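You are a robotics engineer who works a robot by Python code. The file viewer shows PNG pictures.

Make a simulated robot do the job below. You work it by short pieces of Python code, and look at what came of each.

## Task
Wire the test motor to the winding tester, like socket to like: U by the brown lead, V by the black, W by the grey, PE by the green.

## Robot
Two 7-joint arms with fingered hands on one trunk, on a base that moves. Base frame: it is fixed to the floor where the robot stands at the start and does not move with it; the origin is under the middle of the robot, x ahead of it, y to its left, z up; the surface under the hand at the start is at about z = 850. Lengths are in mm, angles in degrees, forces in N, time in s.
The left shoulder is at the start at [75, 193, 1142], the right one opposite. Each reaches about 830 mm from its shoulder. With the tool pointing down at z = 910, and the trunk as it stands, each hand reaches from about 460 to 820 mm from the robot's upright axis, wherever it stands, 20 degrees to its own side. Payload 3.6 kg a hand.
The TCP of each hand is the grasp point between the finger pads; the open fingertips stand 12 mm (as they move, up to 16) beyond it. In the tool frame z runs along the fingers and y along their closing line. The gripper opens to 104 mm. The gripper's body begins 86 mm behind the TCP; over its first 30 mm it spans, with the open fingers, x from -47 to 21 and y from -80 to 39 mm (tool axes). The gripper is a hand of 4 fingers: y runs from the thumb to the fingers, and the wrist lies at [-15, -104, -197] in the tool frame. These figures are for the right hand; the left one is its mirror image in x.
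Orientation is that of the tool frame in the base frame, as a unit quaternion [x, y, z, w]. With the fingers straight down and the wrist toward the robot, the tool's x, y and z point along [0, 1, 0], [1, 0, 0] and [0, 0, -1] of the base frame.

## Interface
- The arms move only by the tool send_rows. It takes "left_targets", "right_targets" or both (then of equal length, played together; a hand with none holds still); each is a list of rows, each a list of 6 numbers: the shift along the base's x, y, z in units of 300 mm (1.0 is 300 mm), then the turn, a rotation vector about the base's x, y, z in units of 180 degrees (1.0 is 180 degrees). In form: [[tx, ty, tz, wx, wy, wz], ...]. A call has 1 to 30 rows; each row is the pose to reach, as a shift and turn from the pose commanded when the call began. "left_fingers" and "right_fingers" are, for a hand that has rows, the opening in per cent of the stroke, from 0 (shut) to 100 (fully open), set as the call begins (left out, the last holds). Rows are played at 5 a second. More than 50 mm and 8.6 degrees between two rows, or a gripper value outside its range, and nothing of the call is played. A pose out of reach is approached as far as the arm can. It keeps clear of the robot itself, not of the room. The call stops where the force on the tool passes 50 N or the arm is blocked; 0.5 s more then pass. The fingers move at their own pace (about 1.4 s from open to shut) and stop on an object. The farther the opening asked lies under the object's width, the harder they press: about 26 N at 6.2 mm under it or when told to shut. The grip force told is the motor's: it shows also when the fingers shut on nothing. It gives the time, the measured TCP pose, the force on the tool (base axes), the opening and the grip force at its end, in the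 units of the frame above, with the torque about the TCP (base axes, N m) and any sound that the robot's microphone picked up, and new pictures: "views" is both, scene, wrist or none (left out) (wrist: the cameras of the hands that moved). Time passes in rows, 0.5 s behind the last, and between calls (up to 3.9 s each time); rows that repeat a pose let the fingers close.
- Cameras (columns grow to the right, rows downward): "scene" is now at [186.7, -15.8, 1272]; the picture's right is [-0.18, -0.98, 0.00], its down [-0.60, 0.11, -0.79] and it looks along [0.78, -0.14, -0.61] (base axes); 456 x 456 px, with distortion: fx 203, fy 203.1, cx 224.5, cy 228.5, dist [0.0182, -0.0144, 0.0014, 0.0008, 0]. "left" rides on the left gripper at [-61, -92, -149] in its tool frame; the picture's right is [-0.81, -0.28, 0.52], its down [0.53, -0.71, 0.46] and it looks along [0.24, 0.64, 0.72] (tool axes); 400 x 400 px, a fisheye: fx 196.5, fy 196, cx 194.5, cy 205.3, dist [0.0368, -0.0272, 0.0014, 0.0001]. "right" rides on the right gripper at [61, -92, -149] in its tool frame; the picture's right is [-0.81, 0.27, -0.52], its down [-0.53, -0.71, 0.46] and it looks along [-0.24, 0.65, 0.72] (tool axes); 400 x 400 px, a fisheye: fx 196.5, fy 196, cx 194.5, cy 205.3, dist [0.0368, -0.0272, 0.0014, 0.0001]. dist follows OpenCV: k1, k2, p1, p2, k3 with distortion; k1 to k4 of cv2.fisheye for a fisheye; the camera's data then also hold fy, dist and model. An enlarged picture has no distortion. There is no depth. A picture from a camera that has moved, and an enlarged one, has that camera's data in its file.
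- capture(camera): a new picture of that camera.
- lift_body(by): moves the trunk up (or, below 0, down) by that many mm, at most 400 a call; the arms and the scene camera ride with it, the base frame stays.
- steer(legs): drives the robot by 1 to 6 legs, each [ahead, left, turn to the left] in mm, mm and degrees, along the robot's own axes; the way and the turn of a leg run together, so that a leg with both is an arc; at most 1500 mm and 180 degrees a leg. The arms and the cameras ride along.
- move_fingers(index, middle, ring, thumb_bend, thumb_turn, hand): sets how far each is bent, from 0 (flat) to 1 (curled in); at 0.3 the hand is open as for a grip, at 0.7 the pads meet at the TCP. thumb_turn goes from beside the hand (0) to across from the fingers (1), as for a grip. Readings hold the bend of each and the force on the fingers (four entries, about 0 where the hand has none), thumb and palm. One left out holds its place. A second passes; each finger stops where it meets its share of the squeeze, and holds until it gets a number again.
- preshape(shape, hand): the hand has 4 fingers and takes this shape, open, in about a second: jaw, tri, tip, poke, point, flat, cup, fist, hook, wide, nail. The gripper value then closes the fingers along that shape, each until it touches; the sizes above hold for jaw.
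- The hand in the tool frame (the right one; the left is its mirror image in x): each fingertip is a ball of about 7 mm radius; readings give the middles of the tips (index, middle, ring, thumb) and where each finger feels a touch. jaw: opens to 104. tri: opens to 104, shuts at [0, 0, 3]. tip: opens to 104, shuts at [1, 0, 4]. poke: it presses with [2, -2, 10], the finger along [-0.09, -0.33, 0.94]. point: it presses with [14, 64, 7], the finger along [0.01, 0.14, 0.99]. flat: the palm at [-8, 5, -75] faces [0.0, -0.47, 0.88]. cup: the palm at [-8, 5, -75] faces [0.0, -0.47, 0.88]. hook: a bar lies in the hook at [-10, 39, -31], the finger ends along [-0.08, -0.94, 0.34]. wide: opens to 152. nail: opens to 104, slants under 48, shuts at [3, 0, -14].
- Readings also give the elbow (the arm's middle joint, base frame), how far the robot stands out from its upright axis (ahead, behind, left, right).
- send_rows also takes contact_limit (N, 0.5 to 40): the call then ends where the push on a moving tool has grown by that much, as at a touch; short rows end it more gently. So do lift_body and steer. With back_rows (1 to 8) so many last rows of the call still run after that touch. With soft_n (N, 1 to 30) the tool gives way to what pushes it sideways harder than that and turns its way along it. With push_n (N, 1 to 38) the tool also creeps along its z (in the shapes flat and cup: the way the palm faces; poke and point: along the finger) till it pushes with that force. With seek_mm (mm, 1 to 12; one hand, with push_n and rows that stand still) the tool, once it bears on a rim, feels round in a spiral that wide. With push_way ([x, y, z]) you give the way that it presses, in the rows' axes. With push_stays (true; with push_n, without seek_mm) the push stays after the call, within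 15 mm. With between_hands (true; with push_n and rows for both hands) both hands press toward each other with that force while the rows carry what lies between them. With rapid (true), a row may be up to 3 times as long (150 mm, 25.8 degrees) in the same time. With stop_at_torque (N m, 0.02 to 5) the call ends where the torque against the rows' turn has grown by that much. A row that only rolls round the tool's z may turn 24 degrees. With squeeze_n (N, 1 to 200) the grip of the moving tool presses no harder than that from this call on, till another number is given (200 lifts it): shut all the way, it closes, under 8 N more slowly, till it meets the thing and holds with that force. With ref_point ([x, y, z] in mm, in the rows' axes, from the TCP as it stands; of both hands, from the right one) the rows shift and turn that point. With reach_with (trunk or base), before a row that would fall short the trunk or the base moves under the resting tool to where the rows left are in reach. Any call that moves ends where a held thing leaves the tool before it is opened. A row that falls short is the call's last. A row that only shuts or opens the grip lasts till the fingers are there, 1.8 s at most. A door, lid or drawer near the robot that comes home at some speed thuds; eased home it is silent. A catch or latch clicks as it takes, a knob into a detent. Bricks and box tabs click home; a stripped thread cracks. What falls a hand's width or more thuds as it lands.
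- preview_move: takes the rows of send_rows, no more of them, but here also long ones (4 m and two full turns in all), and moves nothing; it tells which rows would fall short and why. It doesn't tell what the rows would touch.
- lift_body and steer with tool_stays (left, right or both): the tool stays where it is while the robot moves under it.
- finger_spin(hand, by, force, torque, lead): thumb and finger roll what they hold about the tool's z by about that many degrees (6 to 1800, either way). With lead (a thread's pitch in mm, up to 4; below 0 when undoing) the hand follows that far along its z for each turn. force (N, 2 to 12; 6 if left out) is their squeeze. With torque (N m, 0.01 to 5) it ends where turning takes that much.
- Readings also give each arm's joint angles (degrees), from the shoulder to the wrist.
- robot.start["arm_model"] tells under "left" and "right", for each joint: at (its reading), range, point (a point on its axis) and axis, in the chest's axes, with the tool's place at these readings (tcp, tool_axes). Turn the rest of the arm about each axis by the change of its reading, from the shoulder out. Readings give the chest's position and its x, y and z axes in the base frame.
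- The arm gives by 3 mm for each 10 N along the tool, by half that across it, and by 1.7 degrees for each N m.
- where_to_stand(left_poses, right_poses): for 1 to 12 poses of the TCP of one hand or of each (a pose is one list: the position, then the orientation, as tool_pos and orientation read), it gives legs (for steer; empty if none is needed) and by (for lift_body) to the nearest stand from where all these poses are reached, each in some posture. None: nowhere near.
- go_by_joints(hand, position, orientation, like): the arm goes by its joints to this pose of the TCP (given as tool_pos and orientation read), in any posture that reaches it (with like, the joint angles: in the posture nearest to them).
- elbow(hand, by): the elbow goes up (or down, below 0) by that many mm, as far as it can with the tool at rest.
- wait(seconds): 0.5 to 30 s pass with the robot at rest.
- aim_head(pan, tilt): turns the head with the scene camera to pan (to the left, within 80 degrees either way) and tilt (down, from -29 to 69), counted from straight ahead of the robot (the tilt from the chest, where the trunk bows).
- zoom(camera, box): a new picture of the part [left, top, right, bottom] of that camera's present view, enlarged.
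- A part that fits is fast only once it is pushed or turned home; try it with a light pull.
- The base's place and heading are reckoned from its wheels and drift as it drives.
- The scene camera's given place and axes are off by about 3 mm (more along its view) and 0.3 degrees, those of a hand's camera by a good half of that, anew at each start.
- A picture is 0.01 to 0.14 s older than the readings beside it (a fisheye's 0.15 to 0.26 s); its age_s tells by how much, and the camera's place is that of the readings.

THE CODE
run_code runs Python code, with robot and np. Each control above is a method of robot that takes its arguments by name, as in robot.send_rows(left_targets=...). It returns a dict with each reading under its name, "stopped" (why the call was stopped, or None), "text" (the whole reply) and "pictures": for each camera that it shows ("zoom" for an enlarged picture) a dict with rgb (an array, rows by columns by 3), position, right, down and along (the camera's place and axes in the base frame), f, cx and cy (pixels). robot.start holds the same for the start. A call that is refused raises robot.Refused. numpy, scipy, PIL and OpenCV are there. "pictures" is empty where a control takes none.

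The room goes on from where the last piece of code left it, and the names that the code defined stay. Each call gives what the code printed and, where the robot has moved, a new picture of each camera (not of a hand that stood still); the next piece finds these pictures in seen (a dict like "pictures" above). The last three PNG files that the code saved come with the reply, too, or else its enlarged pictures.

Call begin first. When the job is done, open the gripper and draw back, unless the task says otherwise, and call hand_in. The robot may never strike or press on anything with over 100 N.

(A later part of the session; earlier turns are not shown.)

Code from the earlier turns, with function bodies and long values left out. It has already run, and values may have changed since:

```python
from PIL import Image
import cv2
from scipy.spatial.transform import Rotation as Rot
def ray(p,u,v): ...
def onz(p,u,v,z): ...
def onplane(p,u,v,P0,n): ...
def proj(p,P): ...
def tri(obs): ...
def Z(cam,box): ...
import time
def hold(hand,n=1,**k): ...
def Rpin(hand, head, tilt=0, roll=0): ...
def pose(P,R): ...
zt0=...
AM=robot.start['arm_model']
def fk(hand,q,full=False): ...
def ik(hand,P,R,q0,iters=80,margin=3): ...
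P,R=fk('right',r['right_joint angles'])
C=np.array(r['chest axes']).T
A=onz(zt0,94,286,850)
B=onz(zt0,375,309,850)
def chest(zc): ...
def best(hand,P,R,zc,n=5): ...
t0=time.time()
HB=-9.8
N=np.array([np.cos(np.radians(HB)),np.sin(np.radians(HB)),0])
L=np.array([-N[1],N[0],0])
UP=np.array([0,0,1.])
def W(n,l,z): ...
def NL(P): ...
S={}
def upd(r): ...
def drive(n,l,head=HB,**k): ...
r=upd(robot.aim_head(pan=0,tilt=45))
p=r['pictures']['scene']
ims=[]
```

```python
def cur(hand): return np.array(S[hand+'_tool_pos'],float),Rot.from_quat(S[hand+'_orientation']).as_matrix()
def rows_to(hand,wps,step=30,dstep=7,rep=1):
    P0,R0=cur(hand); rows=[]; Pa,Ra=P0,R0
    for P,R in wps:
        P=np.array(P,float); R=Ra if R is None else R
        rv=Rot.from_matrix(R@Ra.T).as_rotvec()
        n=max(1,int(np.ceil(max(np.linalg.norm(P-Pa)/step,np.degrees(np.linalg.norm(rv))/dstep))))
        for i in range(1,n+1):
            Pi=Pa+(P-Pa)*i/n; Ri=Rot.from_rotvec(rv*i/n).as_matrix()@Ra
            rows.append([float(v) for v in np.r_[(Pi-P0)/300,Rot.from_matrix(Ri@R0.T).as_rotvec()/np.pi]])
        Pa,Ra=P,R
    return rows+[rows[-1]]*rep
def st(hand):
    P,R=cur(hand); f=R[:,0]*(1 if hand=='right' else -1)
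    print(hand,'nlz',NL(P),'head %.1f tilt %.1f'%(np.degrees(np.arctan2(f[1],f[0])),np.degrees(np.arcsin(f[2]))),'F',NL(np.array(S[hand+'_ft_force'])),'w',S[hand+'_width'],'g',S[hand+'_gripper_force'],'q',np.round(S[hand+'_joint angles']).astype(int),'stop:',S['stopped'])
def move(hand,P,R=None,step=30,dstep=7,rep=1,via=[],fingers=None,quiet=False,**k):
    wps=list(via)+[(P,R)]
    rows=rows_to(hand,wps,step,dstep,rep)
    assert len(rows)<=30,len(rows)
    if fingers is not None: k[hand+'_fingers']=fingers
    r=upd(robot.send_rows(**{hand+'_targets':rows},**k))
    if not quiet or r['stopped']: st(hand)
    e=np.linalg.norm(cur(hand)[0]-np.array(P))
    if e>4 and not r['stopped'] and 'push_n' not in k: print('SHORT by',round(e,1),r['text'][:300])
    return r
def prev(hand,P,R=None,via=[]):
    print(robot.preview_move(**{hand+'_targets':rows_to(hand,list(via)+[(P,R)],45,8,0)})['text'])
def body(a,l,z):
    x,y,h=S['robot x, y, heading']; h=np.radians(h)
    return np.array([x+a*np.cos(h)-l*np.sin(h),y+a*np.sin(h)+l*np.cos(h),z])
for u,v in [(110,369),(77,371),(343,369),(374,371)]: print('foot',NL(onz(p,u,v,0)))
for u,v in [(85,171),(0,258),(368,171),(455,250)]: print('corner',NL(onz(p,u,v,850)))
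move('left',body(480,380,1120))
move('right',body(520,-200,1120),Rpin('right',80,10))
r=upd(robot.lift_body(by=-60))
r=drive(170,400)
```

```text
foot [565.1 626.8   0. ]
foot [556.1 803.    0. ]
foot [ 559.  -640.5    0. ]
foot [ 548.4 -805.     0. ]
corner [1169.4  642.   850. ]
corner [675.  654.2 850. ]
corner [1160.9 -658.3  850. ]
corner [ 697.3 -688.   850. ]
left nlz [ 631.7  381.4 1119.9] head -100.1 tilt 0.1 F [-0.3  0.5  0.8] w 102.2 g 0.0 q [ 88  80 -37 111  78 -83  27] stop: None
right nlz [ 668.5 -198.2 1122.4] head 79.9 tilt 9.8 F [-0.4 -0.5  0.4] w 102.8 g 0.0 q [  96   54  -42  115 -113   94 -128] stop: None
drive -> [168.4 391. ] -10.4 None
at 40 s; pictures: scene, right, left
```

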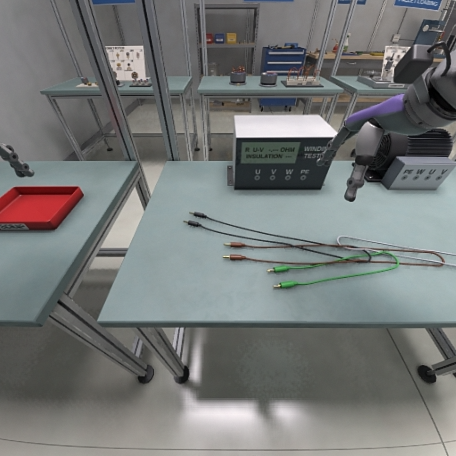

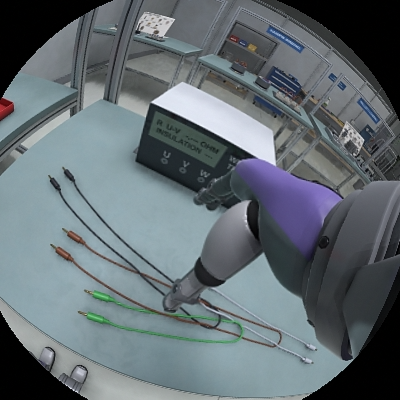

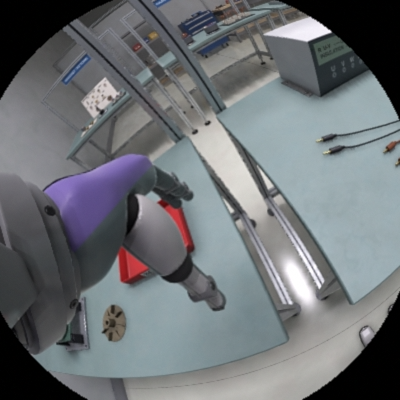

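```python
def cap(cam): return robot.capture(camera=cam)['pictures'][cam]
def look(cam,P,half=38):
    p=cap(cam); c=proj(p,P); n=p['rgb'].shape[0]
    c=np.clip(c,half,n-half)
    return Z(cam,np.round([c[0]-half,c[1]-half,c[0]+half,c[1]+half]))
def show(ps,marks=None,name='a.png',sc=2):
    ims=[]
    for i,p in enumerate(ps):
        im=cv2.resize(p['rgb'],None,fx=sc,fy=sc,interpolation=cv2.INTER_CUBIC)
        if marks:
            for P in marks:
                u,v=(proj(p,P)+0.5)*sc-0.5
                if abs(u)<5000 and abs(v)<5000: cv2.drawMarker(im,(int(round(u)),int(round(v))),(255,0,0),cv2.MARKER_CROSS,9,1)
        if len(ps)<=3: Image.fromarray(im).save('v%d.png'%i)
        ims.append(im)
def px(u,v,sc=2): return ((u+0.5)/sc-0.5,(v+0.5)/sc-0.5)
move('right',W(640,470,920),Rpin('right',80,0),fingers=28)
move('right',W(640,470,875),None,contact_limit=5)
r=move('right',W(640,470,845),None,step=2,contact_limit=2.5)
print(S['right_fingertips'],S['right_finger forces'])
P,R=cur('right'); print([NL(P+R@np.array(t)) for t in S['right_fingertips']])
move('right',W(690,340,915),Rpin('right',78,10),via=[(W(640,470,915),None)])
za=look('scene',W(700,355,857)); zb=look('right',W(700,355,857),45)
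show([za,zb])
```

```text
right nlz [639.4 471.1 918.9] head 79.9 tilt 0.0 F [ 0.1 -0.3 -0.3] w 27.6 g 0.1 q [ 112   11  -87  110 -134   99  -85] stop: None
right nlz [640.  468.8 874.9] head 80.0 tilt 0.0 F [-0.2 -0.5 -0.1] w 27.6 g 0.0 q [ 108   11  -92  109 -139   95  -84] stop: None
right nlz [639.9 470.4 862.2] head 80.0 tilt 0.0 F [ 1.6 -0.7  0.4] w 29.3 g 0.1 q [ 107   11  -93  108 -141   94  -83] stop: stopped in row 9 (right hand): the force on the tool changed by as much as was asked; the commanded pose now lies on the row's line, as far along as the tool got
[[9.7, 20.8, 4.1], [-8.1, 21.1, 4.5], [-24.7, -6.7, -55.0], [0.3, -21.7, 3.0]] [0.1, 0.1, 0.0, 0.1, 0.4, 0.1]
[array([660.7, 480. , 858.2]), array([661. , 462.2, 857.8]), array([632.8, 445.7, 917.1]), array([618.2, 470.7, 859.1])]
right nlz [688.4 338.3 915.3] head 78.0 tilt 9.9 F [0.3 0.2 0.2] w 29.2 g 0.2 q [ 108   40  -84  119 -134   79  -94] stop: None
at 50 s; pictures: scene, right, v0.png, v1.png
```

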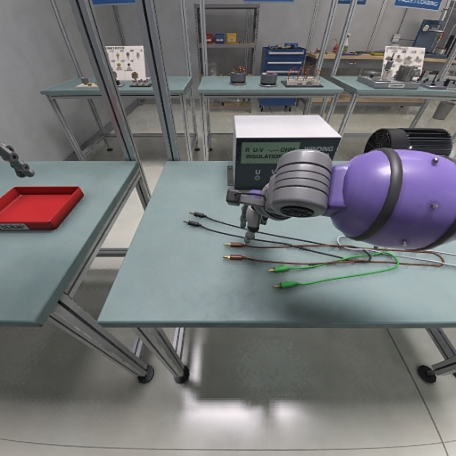

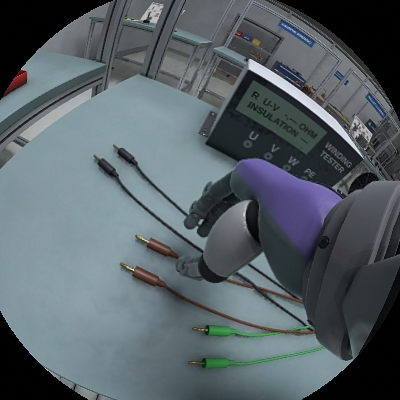

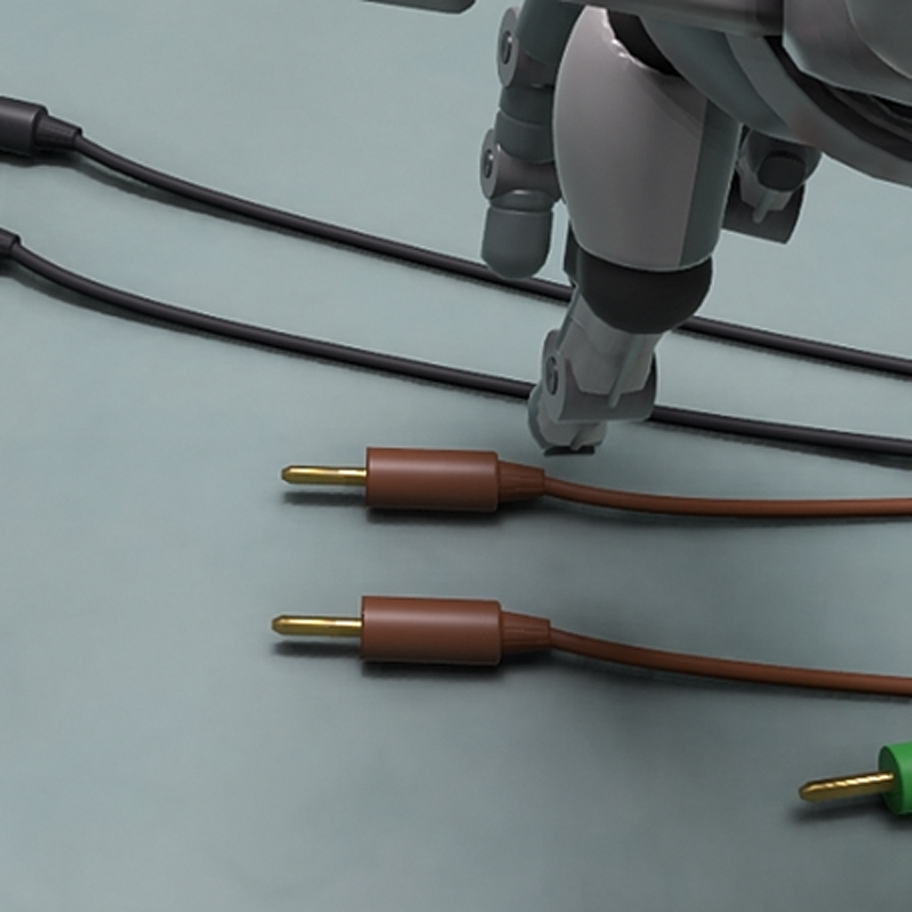

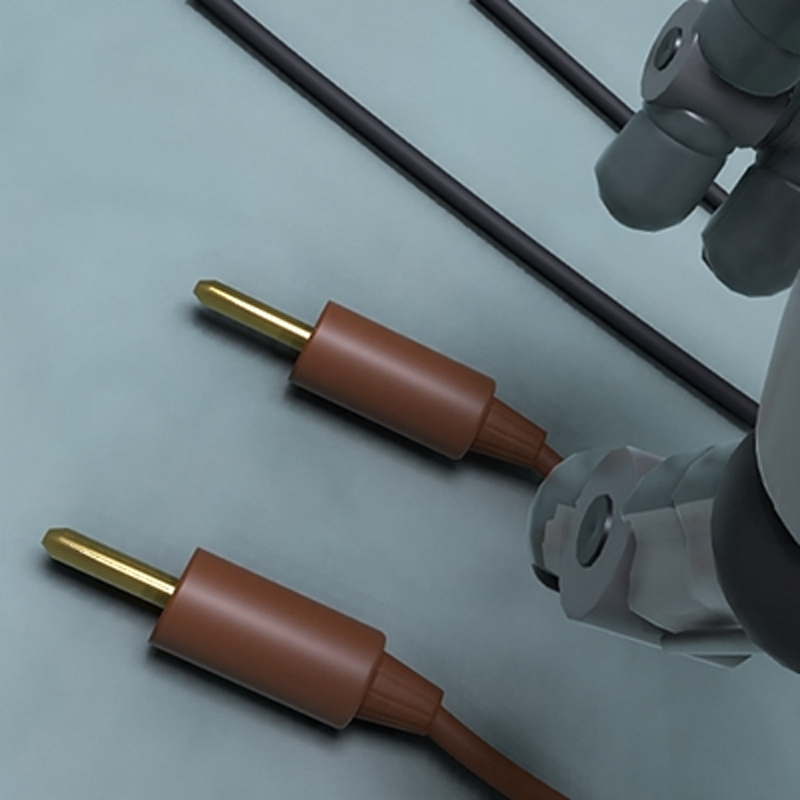

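```python
def T2(pa,a,pb,b):
    X,e=tri([(pa,*px(*a)),(pb,*px(*b))]); return X,e
for nm,a,b in [('tip',(281,474),(194,289)),('front',(367,476),(310,342)),('rear',(498,481),(477,420)),('rel',(545,484),(540,449)),('ntip',(271,625),(41,541)),('nfront',(362,628),(174,595)),('nrear',(501,633),(365,680))]:
    X,e=T2(za,a,zb,b); print(nm,NL(X),e,'| scene',NL(onz(za,*px(*a),857)),'wrist',NL(onz(zb,*px(*b),857)))
o,d1=ray(zb,*px(329,301)); o,d2=ray(zb,*px(290,380)); print('dia',np.linalg.norm(d1-d2)*np.linalg.norm(onz(zb,*px(310,342),857)-o))
o,d1=ray(za,*px(420,448)); o,d2=ray(za,*px(420,510)); print('dia',np.linalg.norm(d1-d2)*np.linalg.norm(onz(za,*px(420,479),857)-o))
```

```text
tip [698.7 391.6 854.2] [0.9, 0.9] | scene [696.6 392.5 857. ] wrist [697.2 390.4 857. ]
front [697.6 372.9 855. ] [0.7, 0.7] | scene [695.9 373.7 857. ] wrist [696.6 372.3 857. ]
rear [696.8 344.9 854.1] [0.1, 0.1] | scene [694.3 345.2 857. ] wrist [695.5 345.4 857. ]
rel [697.  334.4 852.8] [0.0, 0.0] | scene [693.4 335.  857. ] wrist [695.1 335.1 857. ]
ntip [659.2 393.9 852.1] [0.8, 0.8] | scene [655.7 394.7 857. ] wrist [657.7 392.7 857. ]
nfront [659.1 375.1 851.2] [0.5, 0.5] | scene [654.8 375.9 857. ] wrist [657.4 374.6 857. ]
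nrear [657.9 346.7 850.9] [0.1, 0.1] | scene [653.4 347.3 857. ] wrist [656.2 347.5 857. ]
dia 12.316894101583562
dia 13.484478392265558
at 50 s; pictures: none, as the robot has not moved
```

```python
def hdir(h): return np.array([np.cos(np.radians(h)),np.sin(np.radians(h)),0])
def approach(hand,front,head,tilt=10,back=16.5,op=24,roll=0):
    G=np.array(front)-hdir(head)*back; R=Rpin(hand,head,tilt,roll)
    G[2]=888; move(hand,G,R,fingers=op,rep=3,quiet=True)
    G[2]=872; move(hand,G,R,step=8,contact_limit=4,quiet=True)
    G[2]=860; move(hand,G,R,step=2,contact_limit=3)
    return G,R
front=W(696.6,372.4,856.5)
G,R=approach('right',front,78)
print(S['right_fingertips'],S['right_finger forces'])
za=look('scene',front); zb=look('right',front,34); show([za,zb])
```

```text
right nlz [696.6 355.3 864.3] head 78.0 tilt 9.8 F [ 0.8 -0.3  0.5] w 24.3 g 0.0 q [ 103   36  -87  113 -141   75  -93] stop: stopped in row 7 (right hand): the force on the tool changed by as much as was asked; the commanded pose now lies on the row's line, as far along as the tool got
[[9.5, 19.8, 4.2], [-7.9, 18.2, 4.3], [-24.7, -6.7, -55.0], [-0.6, -21.4, 3.4]] [0.1, 1.3, 0.1, 0.0, 0.0, 0.1]
at 54 s; pictures: scene, right, v0.png, v1.png
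```

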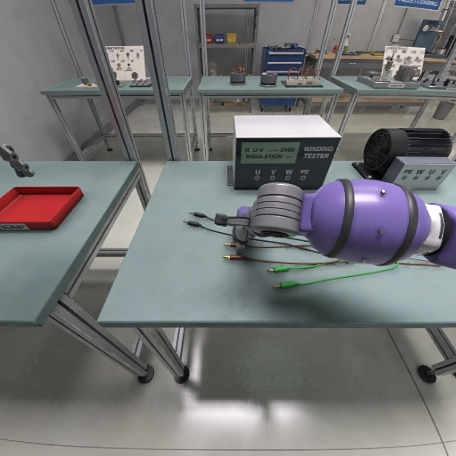

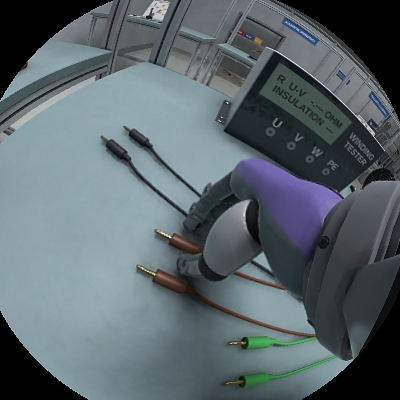

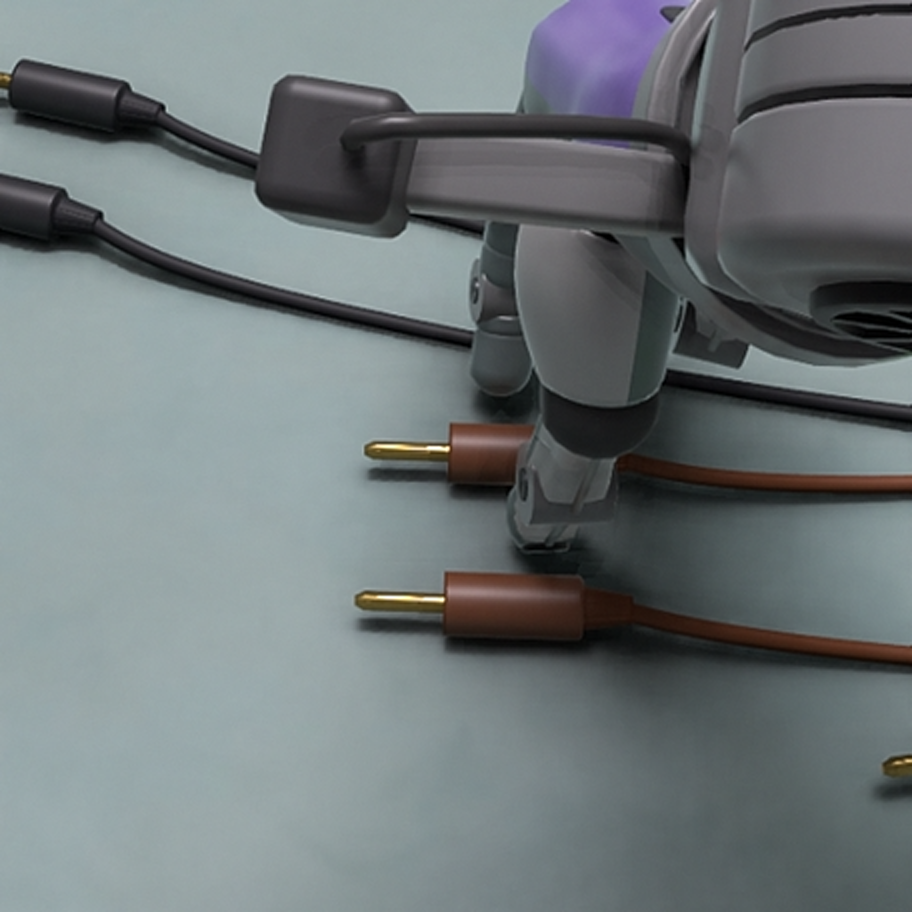

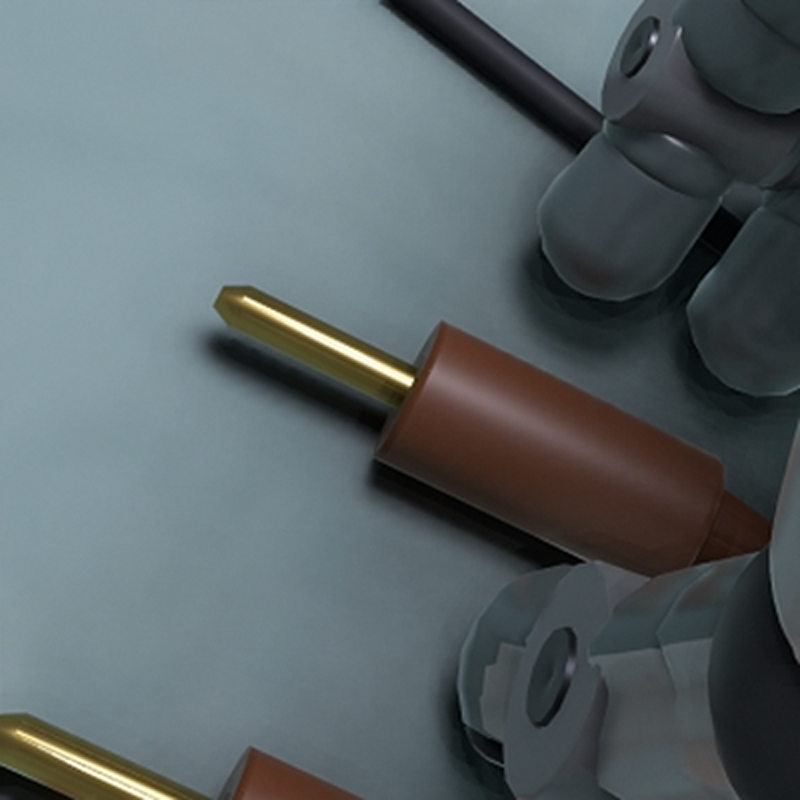

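```python
def tool(hand,X):
    P,R=cur(hand); return R.T@(np.array(X)-P)
def tips(hand):
    P,R=cur(hand); return [P+R@np.array(t) for t in S[hand+'_fingertips']]
for t in tips('right'): print(NL(t),(proj(zb,t)+.5)*2-.5,(proj(za,t)+.5)*2-.5)
for nm,uv,z in [('tip',(214,301),856.5),('front',(410,390),856.5),('idx',(612,228),861.6),('mid',(765,322),858.5)]:
    X=onz(zb,*px(*uv),z); print(nm,NL(X),tool('right',X))
```

```text
[716.8 364.6 861.8] [584.7 202.2] [488.3 366.6]
[714.5 347.5 858.7] [736.3 314.6] [564.6 382.9]
[688.7 321.8 914.3] [1336.8  426.9] [715.8 291.7]
[675.2 356.1 860.9] [537.2 672.6] [536.1 514.5]
tip [695.9 390.6 856.5] [33.4 -2.  13.7]
front [695.6 372.6 856.5] [15.7 -1.6 10.6]
idx [715.5 361.5 861.6] [ 6.4 18.7  3.8]
mid [715.2 344.7 858.5] [-10.7  19.    4. ]
at 54 s; pictures: none, as the robot has not moved
```

```python
P,R=cur('right'); G=P+hdir(78)*3.3-N*0.3; G[2]=864.0
move('right',G,Rpin('right',78,10),via=[(P+UP*2,None),(G+UP*2,None)],rep=2)
r=upd(hold('right',6,right_fingers=0,squeeze_n=18)); st('right'); print(S['right_fingertips'],S['right_finger forces'])
z1=look('right',front,34)
P,R=cur('right'); move('right',P+UP*25,None,step=6); print(S['right_fingertips'],S['right_finger forces'])
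za=look('scene',front+UP*25); zb=look('right',front+UP*25,34); show([z1,za,zb])
```

```text
right nlz [697.5 360.3 863.9] head 78.1 tilt 10.3 F [-0.8 -0.5  0.7] w 24.5 g 0.0 q [ 103   36  -87  114 -142   75  -92] stop: None
right nlz [697.4 360.5 864.3] head 78.1 tilt 10.3 F [ 1.2 -0.6  1.4] w 6.2 g 17.7 q [ 103   36  -87  114 -142   75  -92] stop: None
[[9.7, 8.1, 3.5], [-9.2, 9.8, 4.1], [-25.3, -5.3, -65.0], [0.2, -11.1, 1.5]] [8.3, 7.4, 0.0, 0.1, 15.1, 0.1]
right nlz [696.5 359.5 878. ] head 78.1 tilt 10.3 F [-0.2 -0.6 -0.4] w 0.0 g 18.1 q [ 104   36  -86  114 -140   76  -92] stop: stopped in row 5 (right hand): the held thing left the tool; the commanded pose is now the measured one
[[8.5, 2.9, 4.0], [-8.7, 4.0, 3.3], [-24.2, -7.5, -55.7], [-0.3, -4.7, 1.9]] [0.0, 0.0, 0.0, 0.0, 0.0, 0.0]
at 59 s; pictures: scene, right, v0.png, v1.png, v2.png
```

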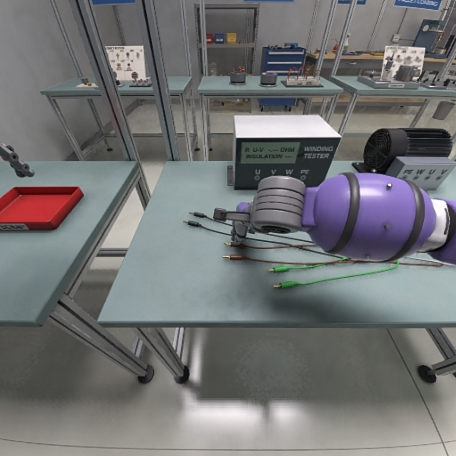

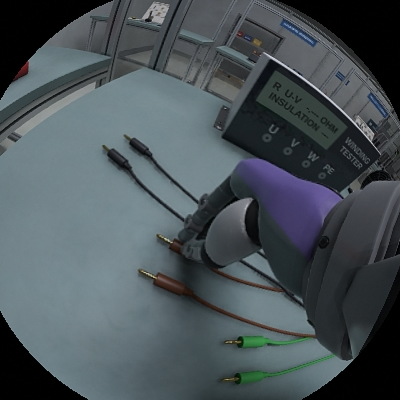

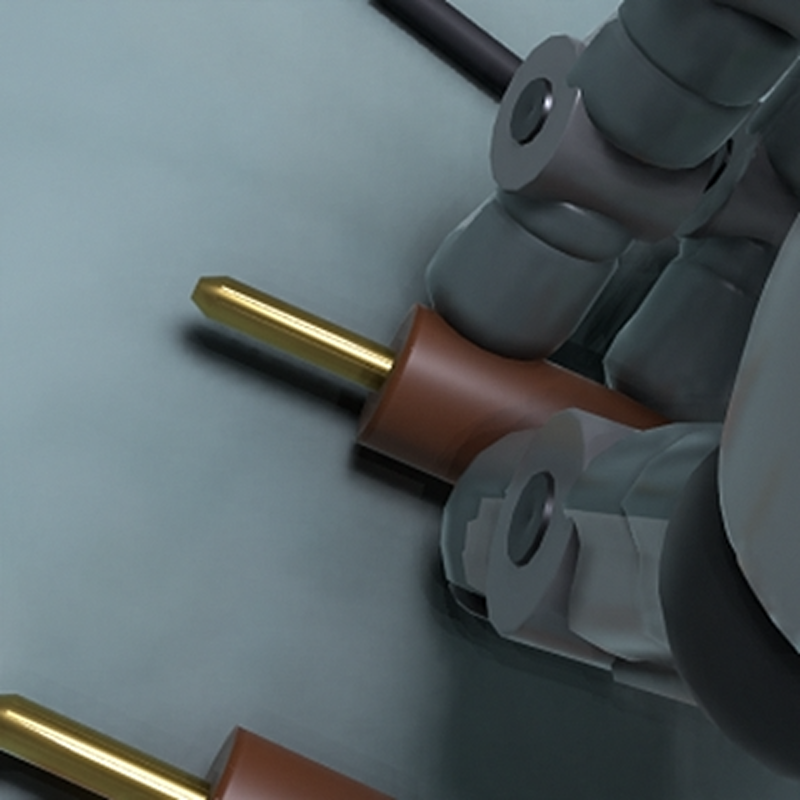

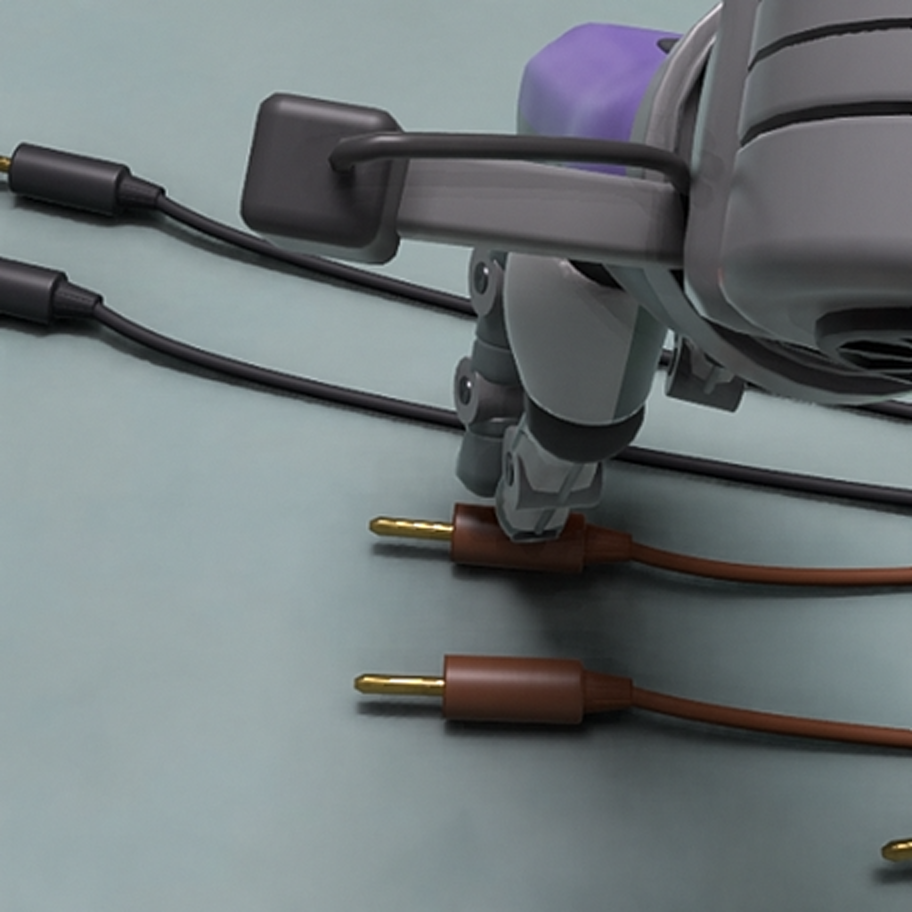

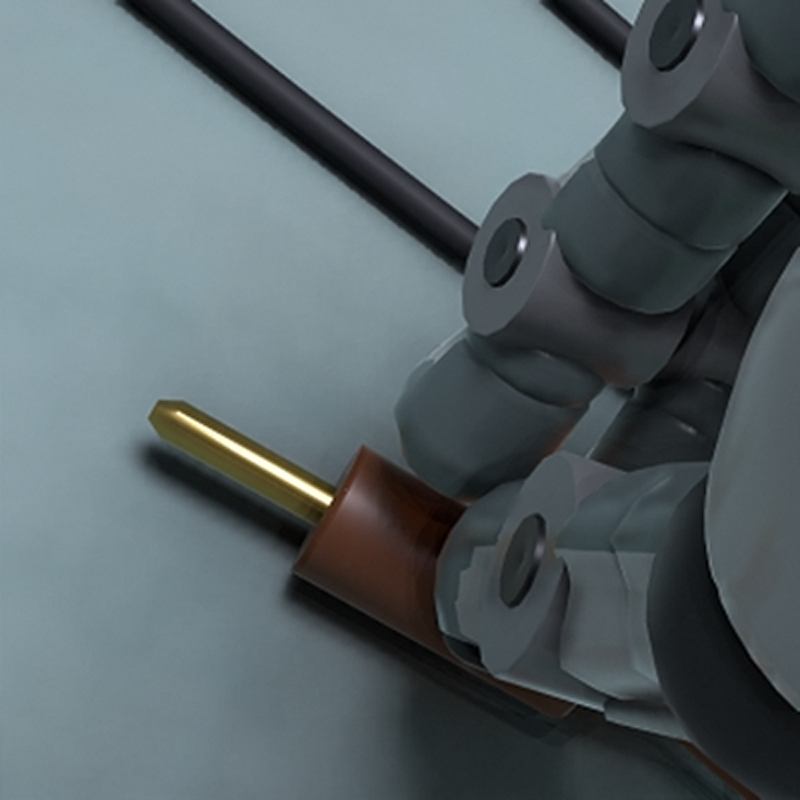

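```python
t=onz(zb,*px(149,416),856.5); f=onz(zb,*px(328,508),856.5); print(NL(t),NL(f))
d=t-f; head=np.degrees(np.arctan2(d[1],d[0])); print(head)
front=f
G=front-hdir(head)*13.5+N*1.0; R=Rpin('right',head,3,-3)
G[2]=882; move('right',G,R,fingers=21,rep=4)
G[2]=866; move('right',G,R,step=4,contact_limit=4)
r=upd(hold('right',8,push_n=3)); st('right'); print([NL(t) for t in tips('right')],S['right_finger forces'])
z1=look('right',front,34); za=look('scene',front); show([z1,za])
```

```text
[698.5 390.2 856.5] [697.1 372.3 856.5]
75.6499130161082
right nlz [698.7 358.2 881.6] head 75.8 tilt 3.2 F [-0.   0.1  0.2] w 23.7 g 0.1 q [ 106   31  -88  114 -142   85  -91] stop: None
right nlz [695.6 360.4 865.9] head 75.8 tilt 2.7 F [ 0.1 -0.3  0.4] w 23.7 g 0.0 q [ 105   31  -90  113 -145   85  -90] stop: None
right nlz [694.2 360.5 863.7] head 75.9 tilt 2.7 F [-0.3 -0.5  3.2] w 21.2 g 0.1 q [ 105   31  -90  113 -145   84  -90] stop: None
[array([713. , 369. , 861.4]), array([711.9, 350.4, 859.6]), array([682.1, 333.3, 916.9]), array([675.3, 362.3, 859.8])] [0.0, 0.0, 0.0, 0.1, 3.7, 0.0]
at 63 s; pictures: scene, right, v0.png, v1.png
```

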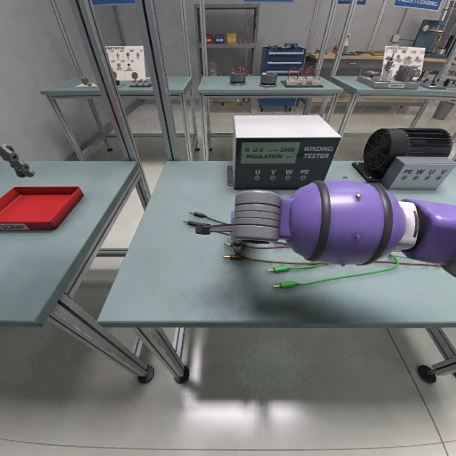

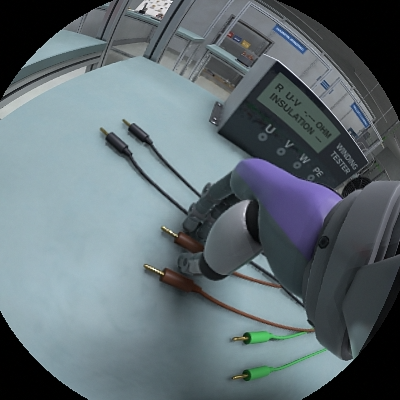

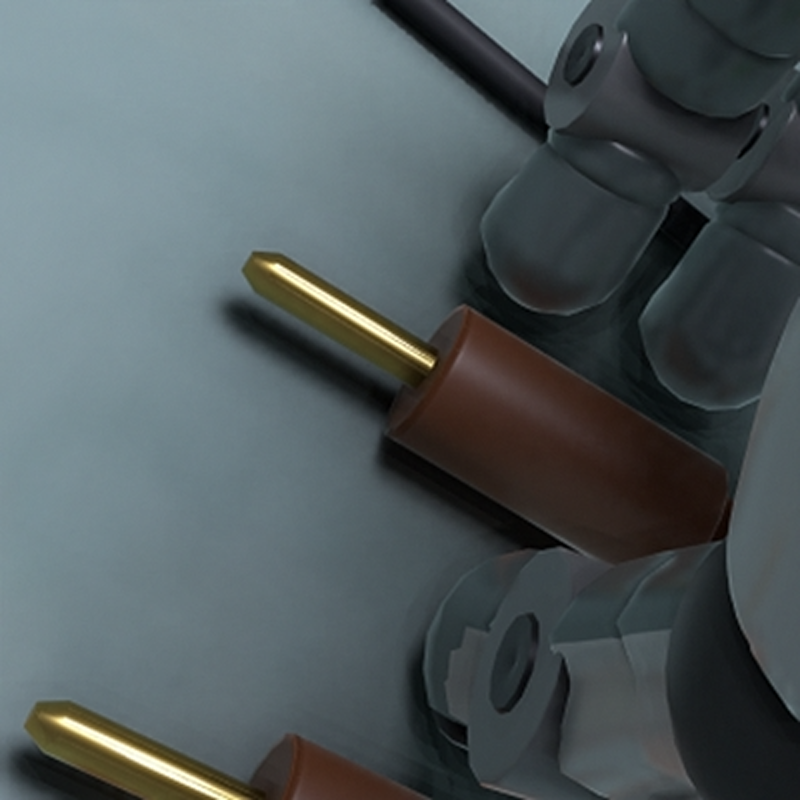

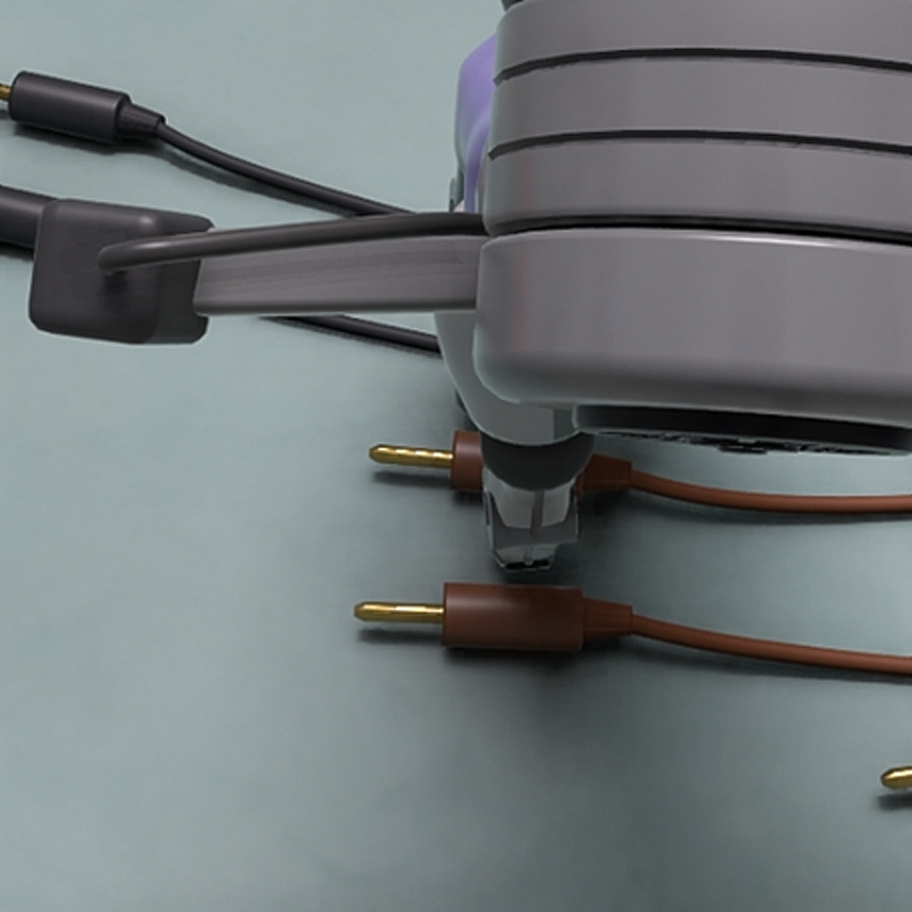

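```python
def fine(hand,P,R,tol=0.7,n=4,**k):
    for i in range(n):
        move(hand,P,R,quiet=True,rep=1,**k)
        if S['stopped'] or np.linalg.norm(cur(hand)[0]-P)<tol: break
    st(hand)
G=front-hdir(head)*13.5; R=Rpin('right',head,1.5,0.5); G[2]=865.5
fine('right',G,R)
r=upd(hold('right',8,push_n=3)); st('right'); print([NL(t) for t in tips('right')],S['right_finger forces'])
r=upd(hold('right',8,push_n=3,right_fingers=0,squeeze_n=8)); st('right'); print([NL(t) for t in tips('right')],S['right_fingertips'],S['right_finger forces'])
z1=look('right',front,34)
P,R=cur('right'); move('right',P+UP*16,None,step=4); print(S['right_fingertips'],S['right_finger forces'])
za=look('scene',front+UP*16); zb=look('right',front+UP*16,34); show([z1,za,zb])
```

```text
right nlz [695.7 359.2 865.9] head 75.6 tilt 1.5 F [-0.1 -0.2 -0.7] w 23.7 g 0.0 q [ 106   30  -89  111 -140   85  -92] stop: None
right nlz [695.3 359.9 862. ] head 75.2 tilt 1.6 F [-1.1 -0.2  4.6] w 21.9 g 0.1 q [ 106   30  -89  110 -141   85  -92] stop: None
[array([714.1, 368.1, 858.5]), array([712.6, 349.6, 857.1]), array([686.7, 334.1, 917.8]), array([676.6, 361.3, 858.9])] [1.4, 2.8, 0.1, 0.1, 1.2, 0.1]
right nlz [695.3 359.9 862.1] head 75.2 tilt 1.4 F [-0.1 -0.   2.3] w 7.5 g 7.5 q [ 106   30  -89  110 -140   85  -92] stop: None
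[array([706.6, 367.8, 858.4]), array([705.4, 350.2, 858.4]), array([687. , 334.6, 924.3]), array([683.9, 361.1, 858.5])] [[8.8, 10.6, 3.9], [-8.9, 10.9, 3.4], [-24.4, -6.4, -62.8], [0.1, -11.4, 3.7]] [3.9, 3.9, 0.0, 0.0, 8.8, 0.1]
right nlz [695.2 360.6 874.3] head 75.3 tilt 1.5 F [ 0.4 -0.  -0.4] w 0.2 g 4.0 q [ 107   30  -88  111 -139   86  -92] stop: stopped in row 5 (right hand): the held thing left the tool; the commanded pose is now the measured one
[[8.9, 4.7, 4.4], [-9.9, 4.8, 3.7], [-25.1, -6.8, -54.3], [-0.6, -7.3, 3.2]] [0.0, 0.3, 0.1, 0.0, 0.0, 0.1]
at 70 s; pictures: scene, right, v0.png, v1.png, v2.png
```

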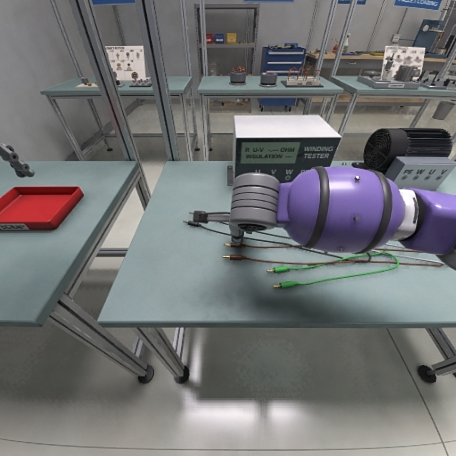

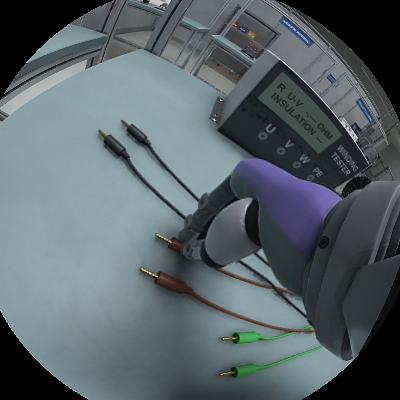

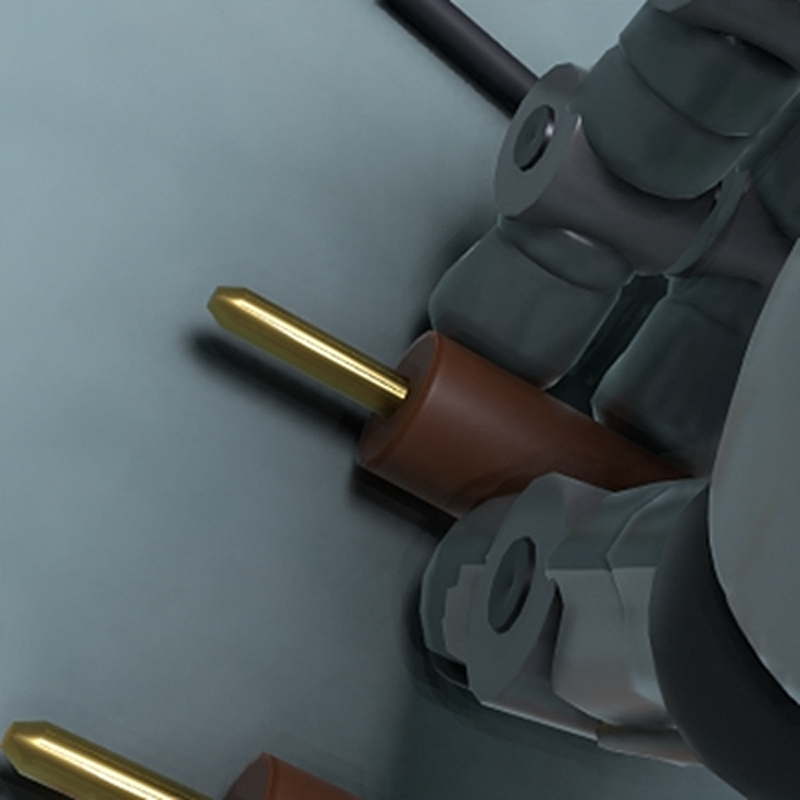

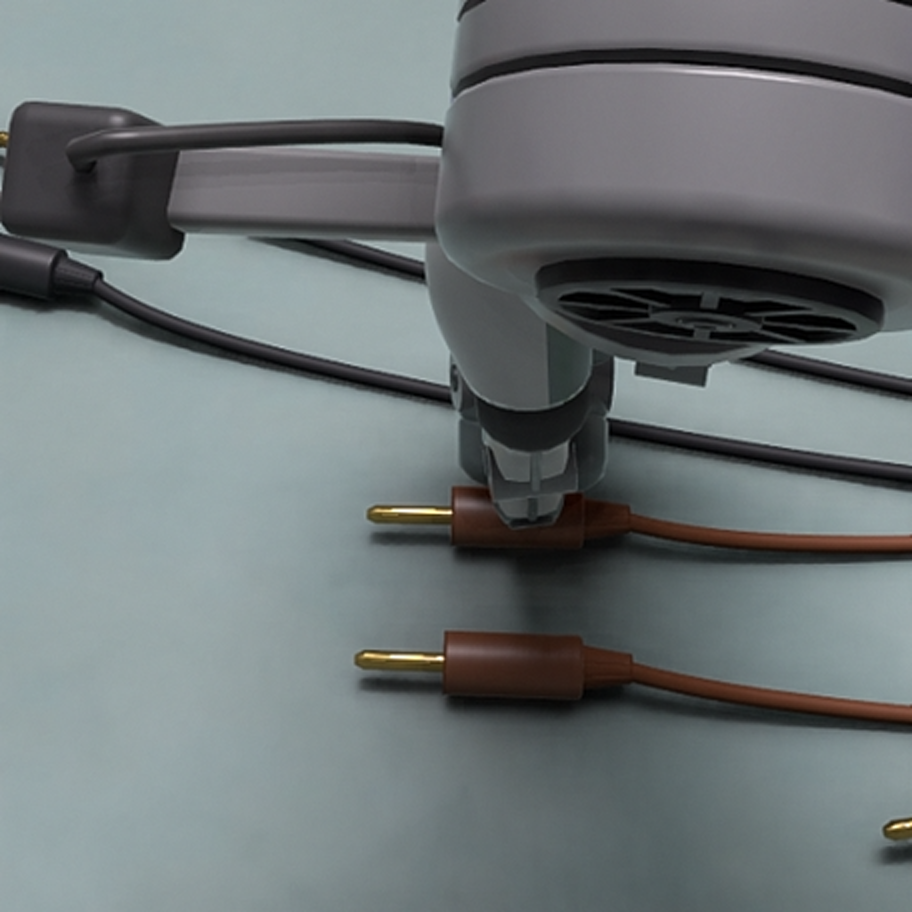

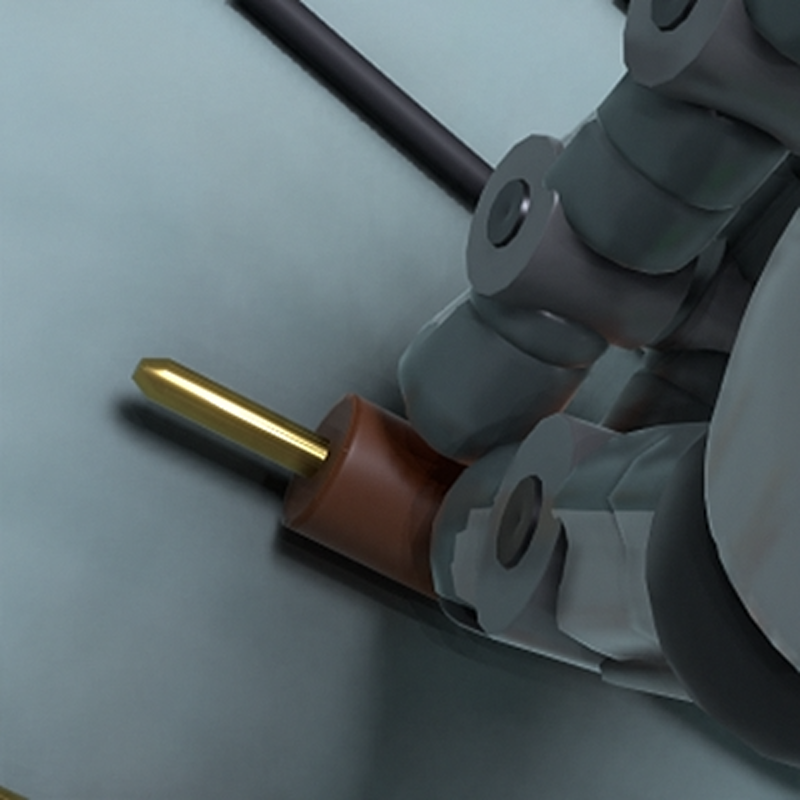

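```python
P,R=cur('right'); move('right',P+UP*60,None,fingers=24)
move('right',body(470,-60,1010),Rpin('right',HB+10,0,20),dstep=6)
robot.preshape(shape='nail',hand='right')
ps=[]
for o in [23,10]:
    r=upd(hold('right',4,right_fingers=o)); print(S['right_fingertips'])
    P,R=cur('right'); ps.append(look('scene',P+UP*35,45))
ps.append(look('right',P+UP*15,45))
show(ps)
```

```text
right nlz [693.9 362.4 933. ] head 75.3 tilt 1.5 F [-0.2  0.5 -0.8] w 23.7 g 0.0 q [ 112   29  -84  113 -132   91  -94] stop: None
right nlz [ 638.7  324.2 1011.5] head 0.3 tilt 0.2 F [ 1.   0.1 -0.3] w 23.9 g 0.1 q [ 142   27 -100  104  -79  101  -27] stop: None
[[3.0, 19.0, -14.3], [-8.7, -4.0, -47.3], [-25.1, -6.8, -54.3], [2.8, -20.0, -14.9]]
[[2.9, 14.1, -14.5], [-8.7, -4.0, -47.3], [-25.1, -6.8, -54.3], [2.7, -13.1, -15.0]]
at 79 s; pictures: scene, right, v0.png, v1.png, v2.png
```

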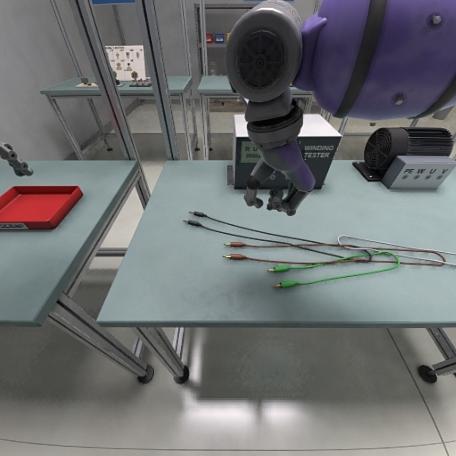

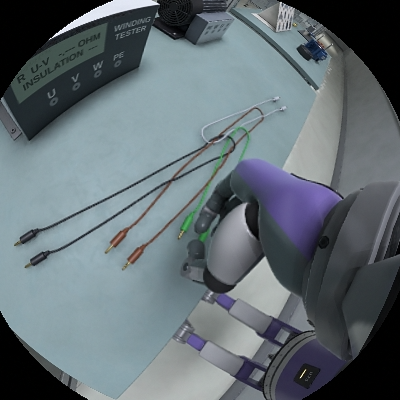

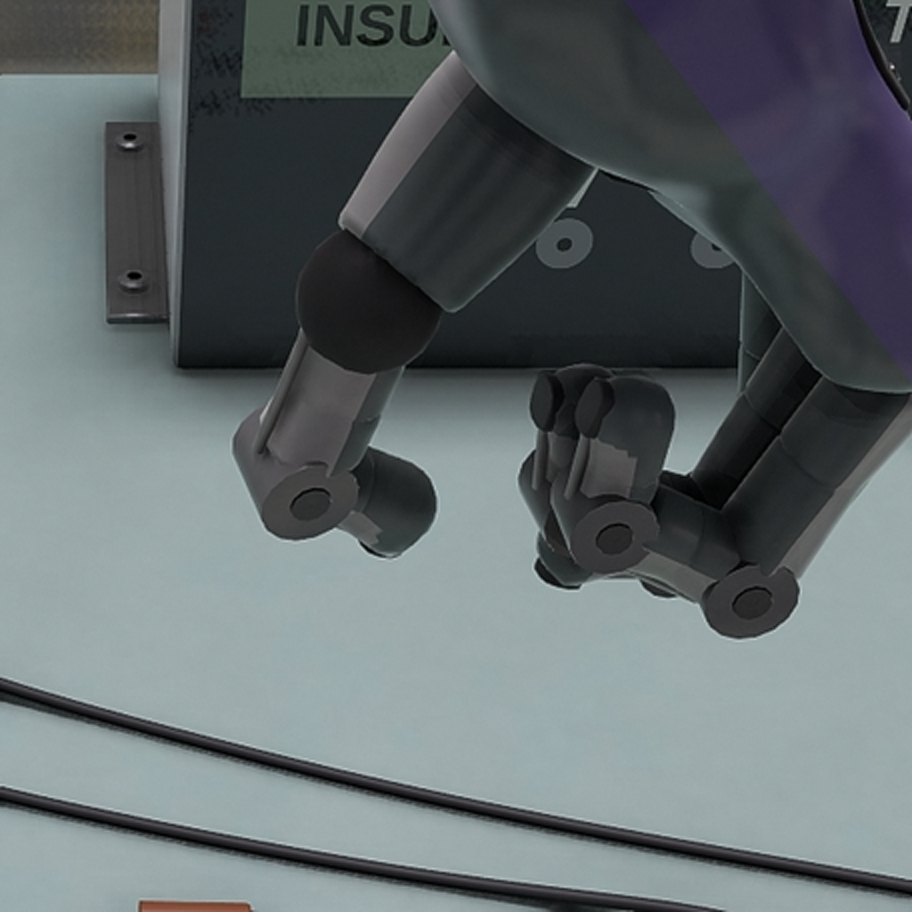

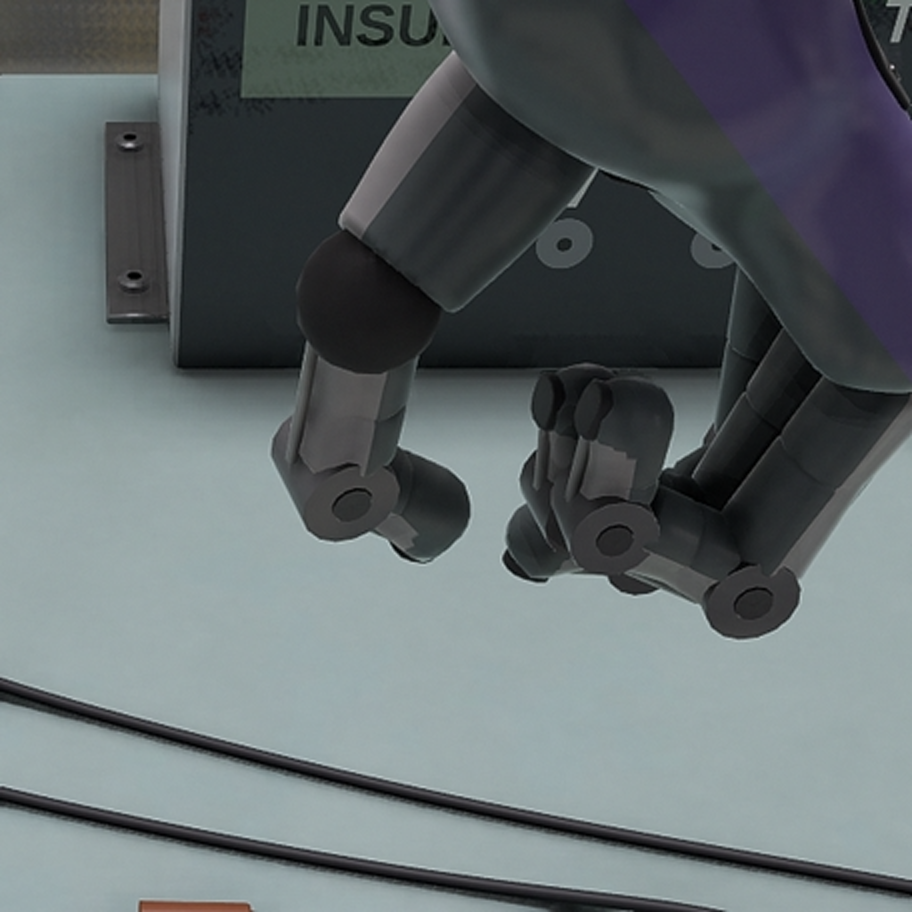

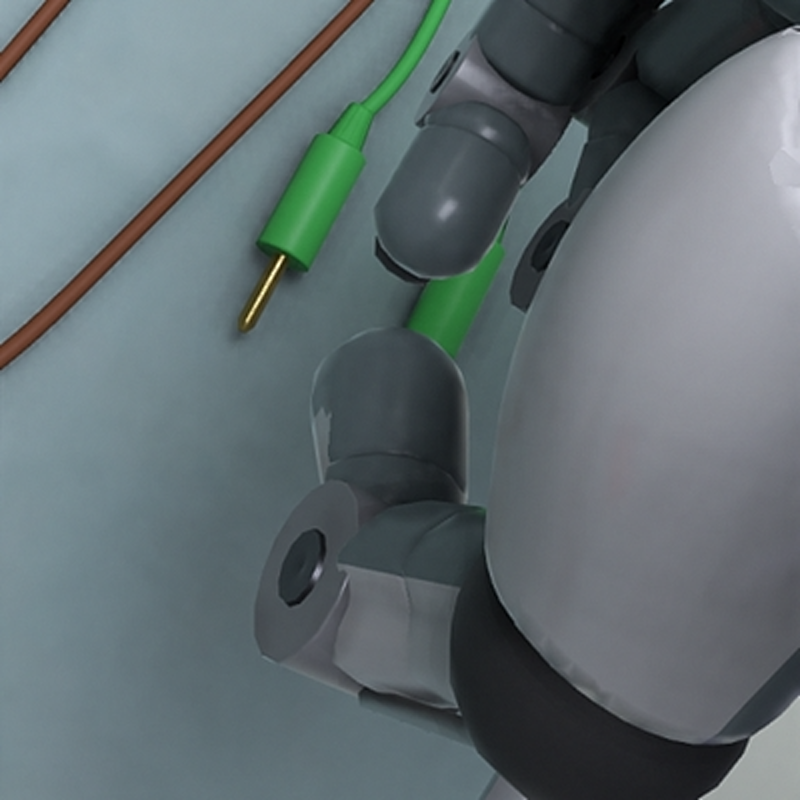

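```python
move('right',W(657,355,890),Rpin('right',78,0),fingers=22,via=[(W(657,355,950),Rpin('right',78,0))],dstep=6)
print(S['right_fingertips'])
zb=look('right',W(657,370,857),34); show([zb])
```

```text
right nlz [660.6 352.6 889.6] head 77.4 tilt 0.2 F [-0.7  0.3  0.7] w 23.4 g 0.0 q [ 131   28 -114  120 -129   74  -76] stop: None
SHORT by 4.4 clock: 82.3
left_tool_pos: [769.5, 648.4, 1059.7]
left_orientation: [0.767, 0.641, -0.001, -0.001]
left_ft_force: [-0.5, 0.0, -0.1]
left_ft_torque: [0.02, 0.02, 0.02]
left_width: 102.2
left_gripper_force: 0.1
left_shape: tri
left_bend: [0.31, 0.3, 0.95, 0.3, 0.97]
left_finger forces: [0.1, 0.0, 0.0,
[[2.2, 19.5, -13.9], [-8.7, -4.0, -47.3], [-25.1, -6.8, -54.3], [2.7, -19.2, -14.6]]
at 82 s; pictures: scene, right, v0.png
```

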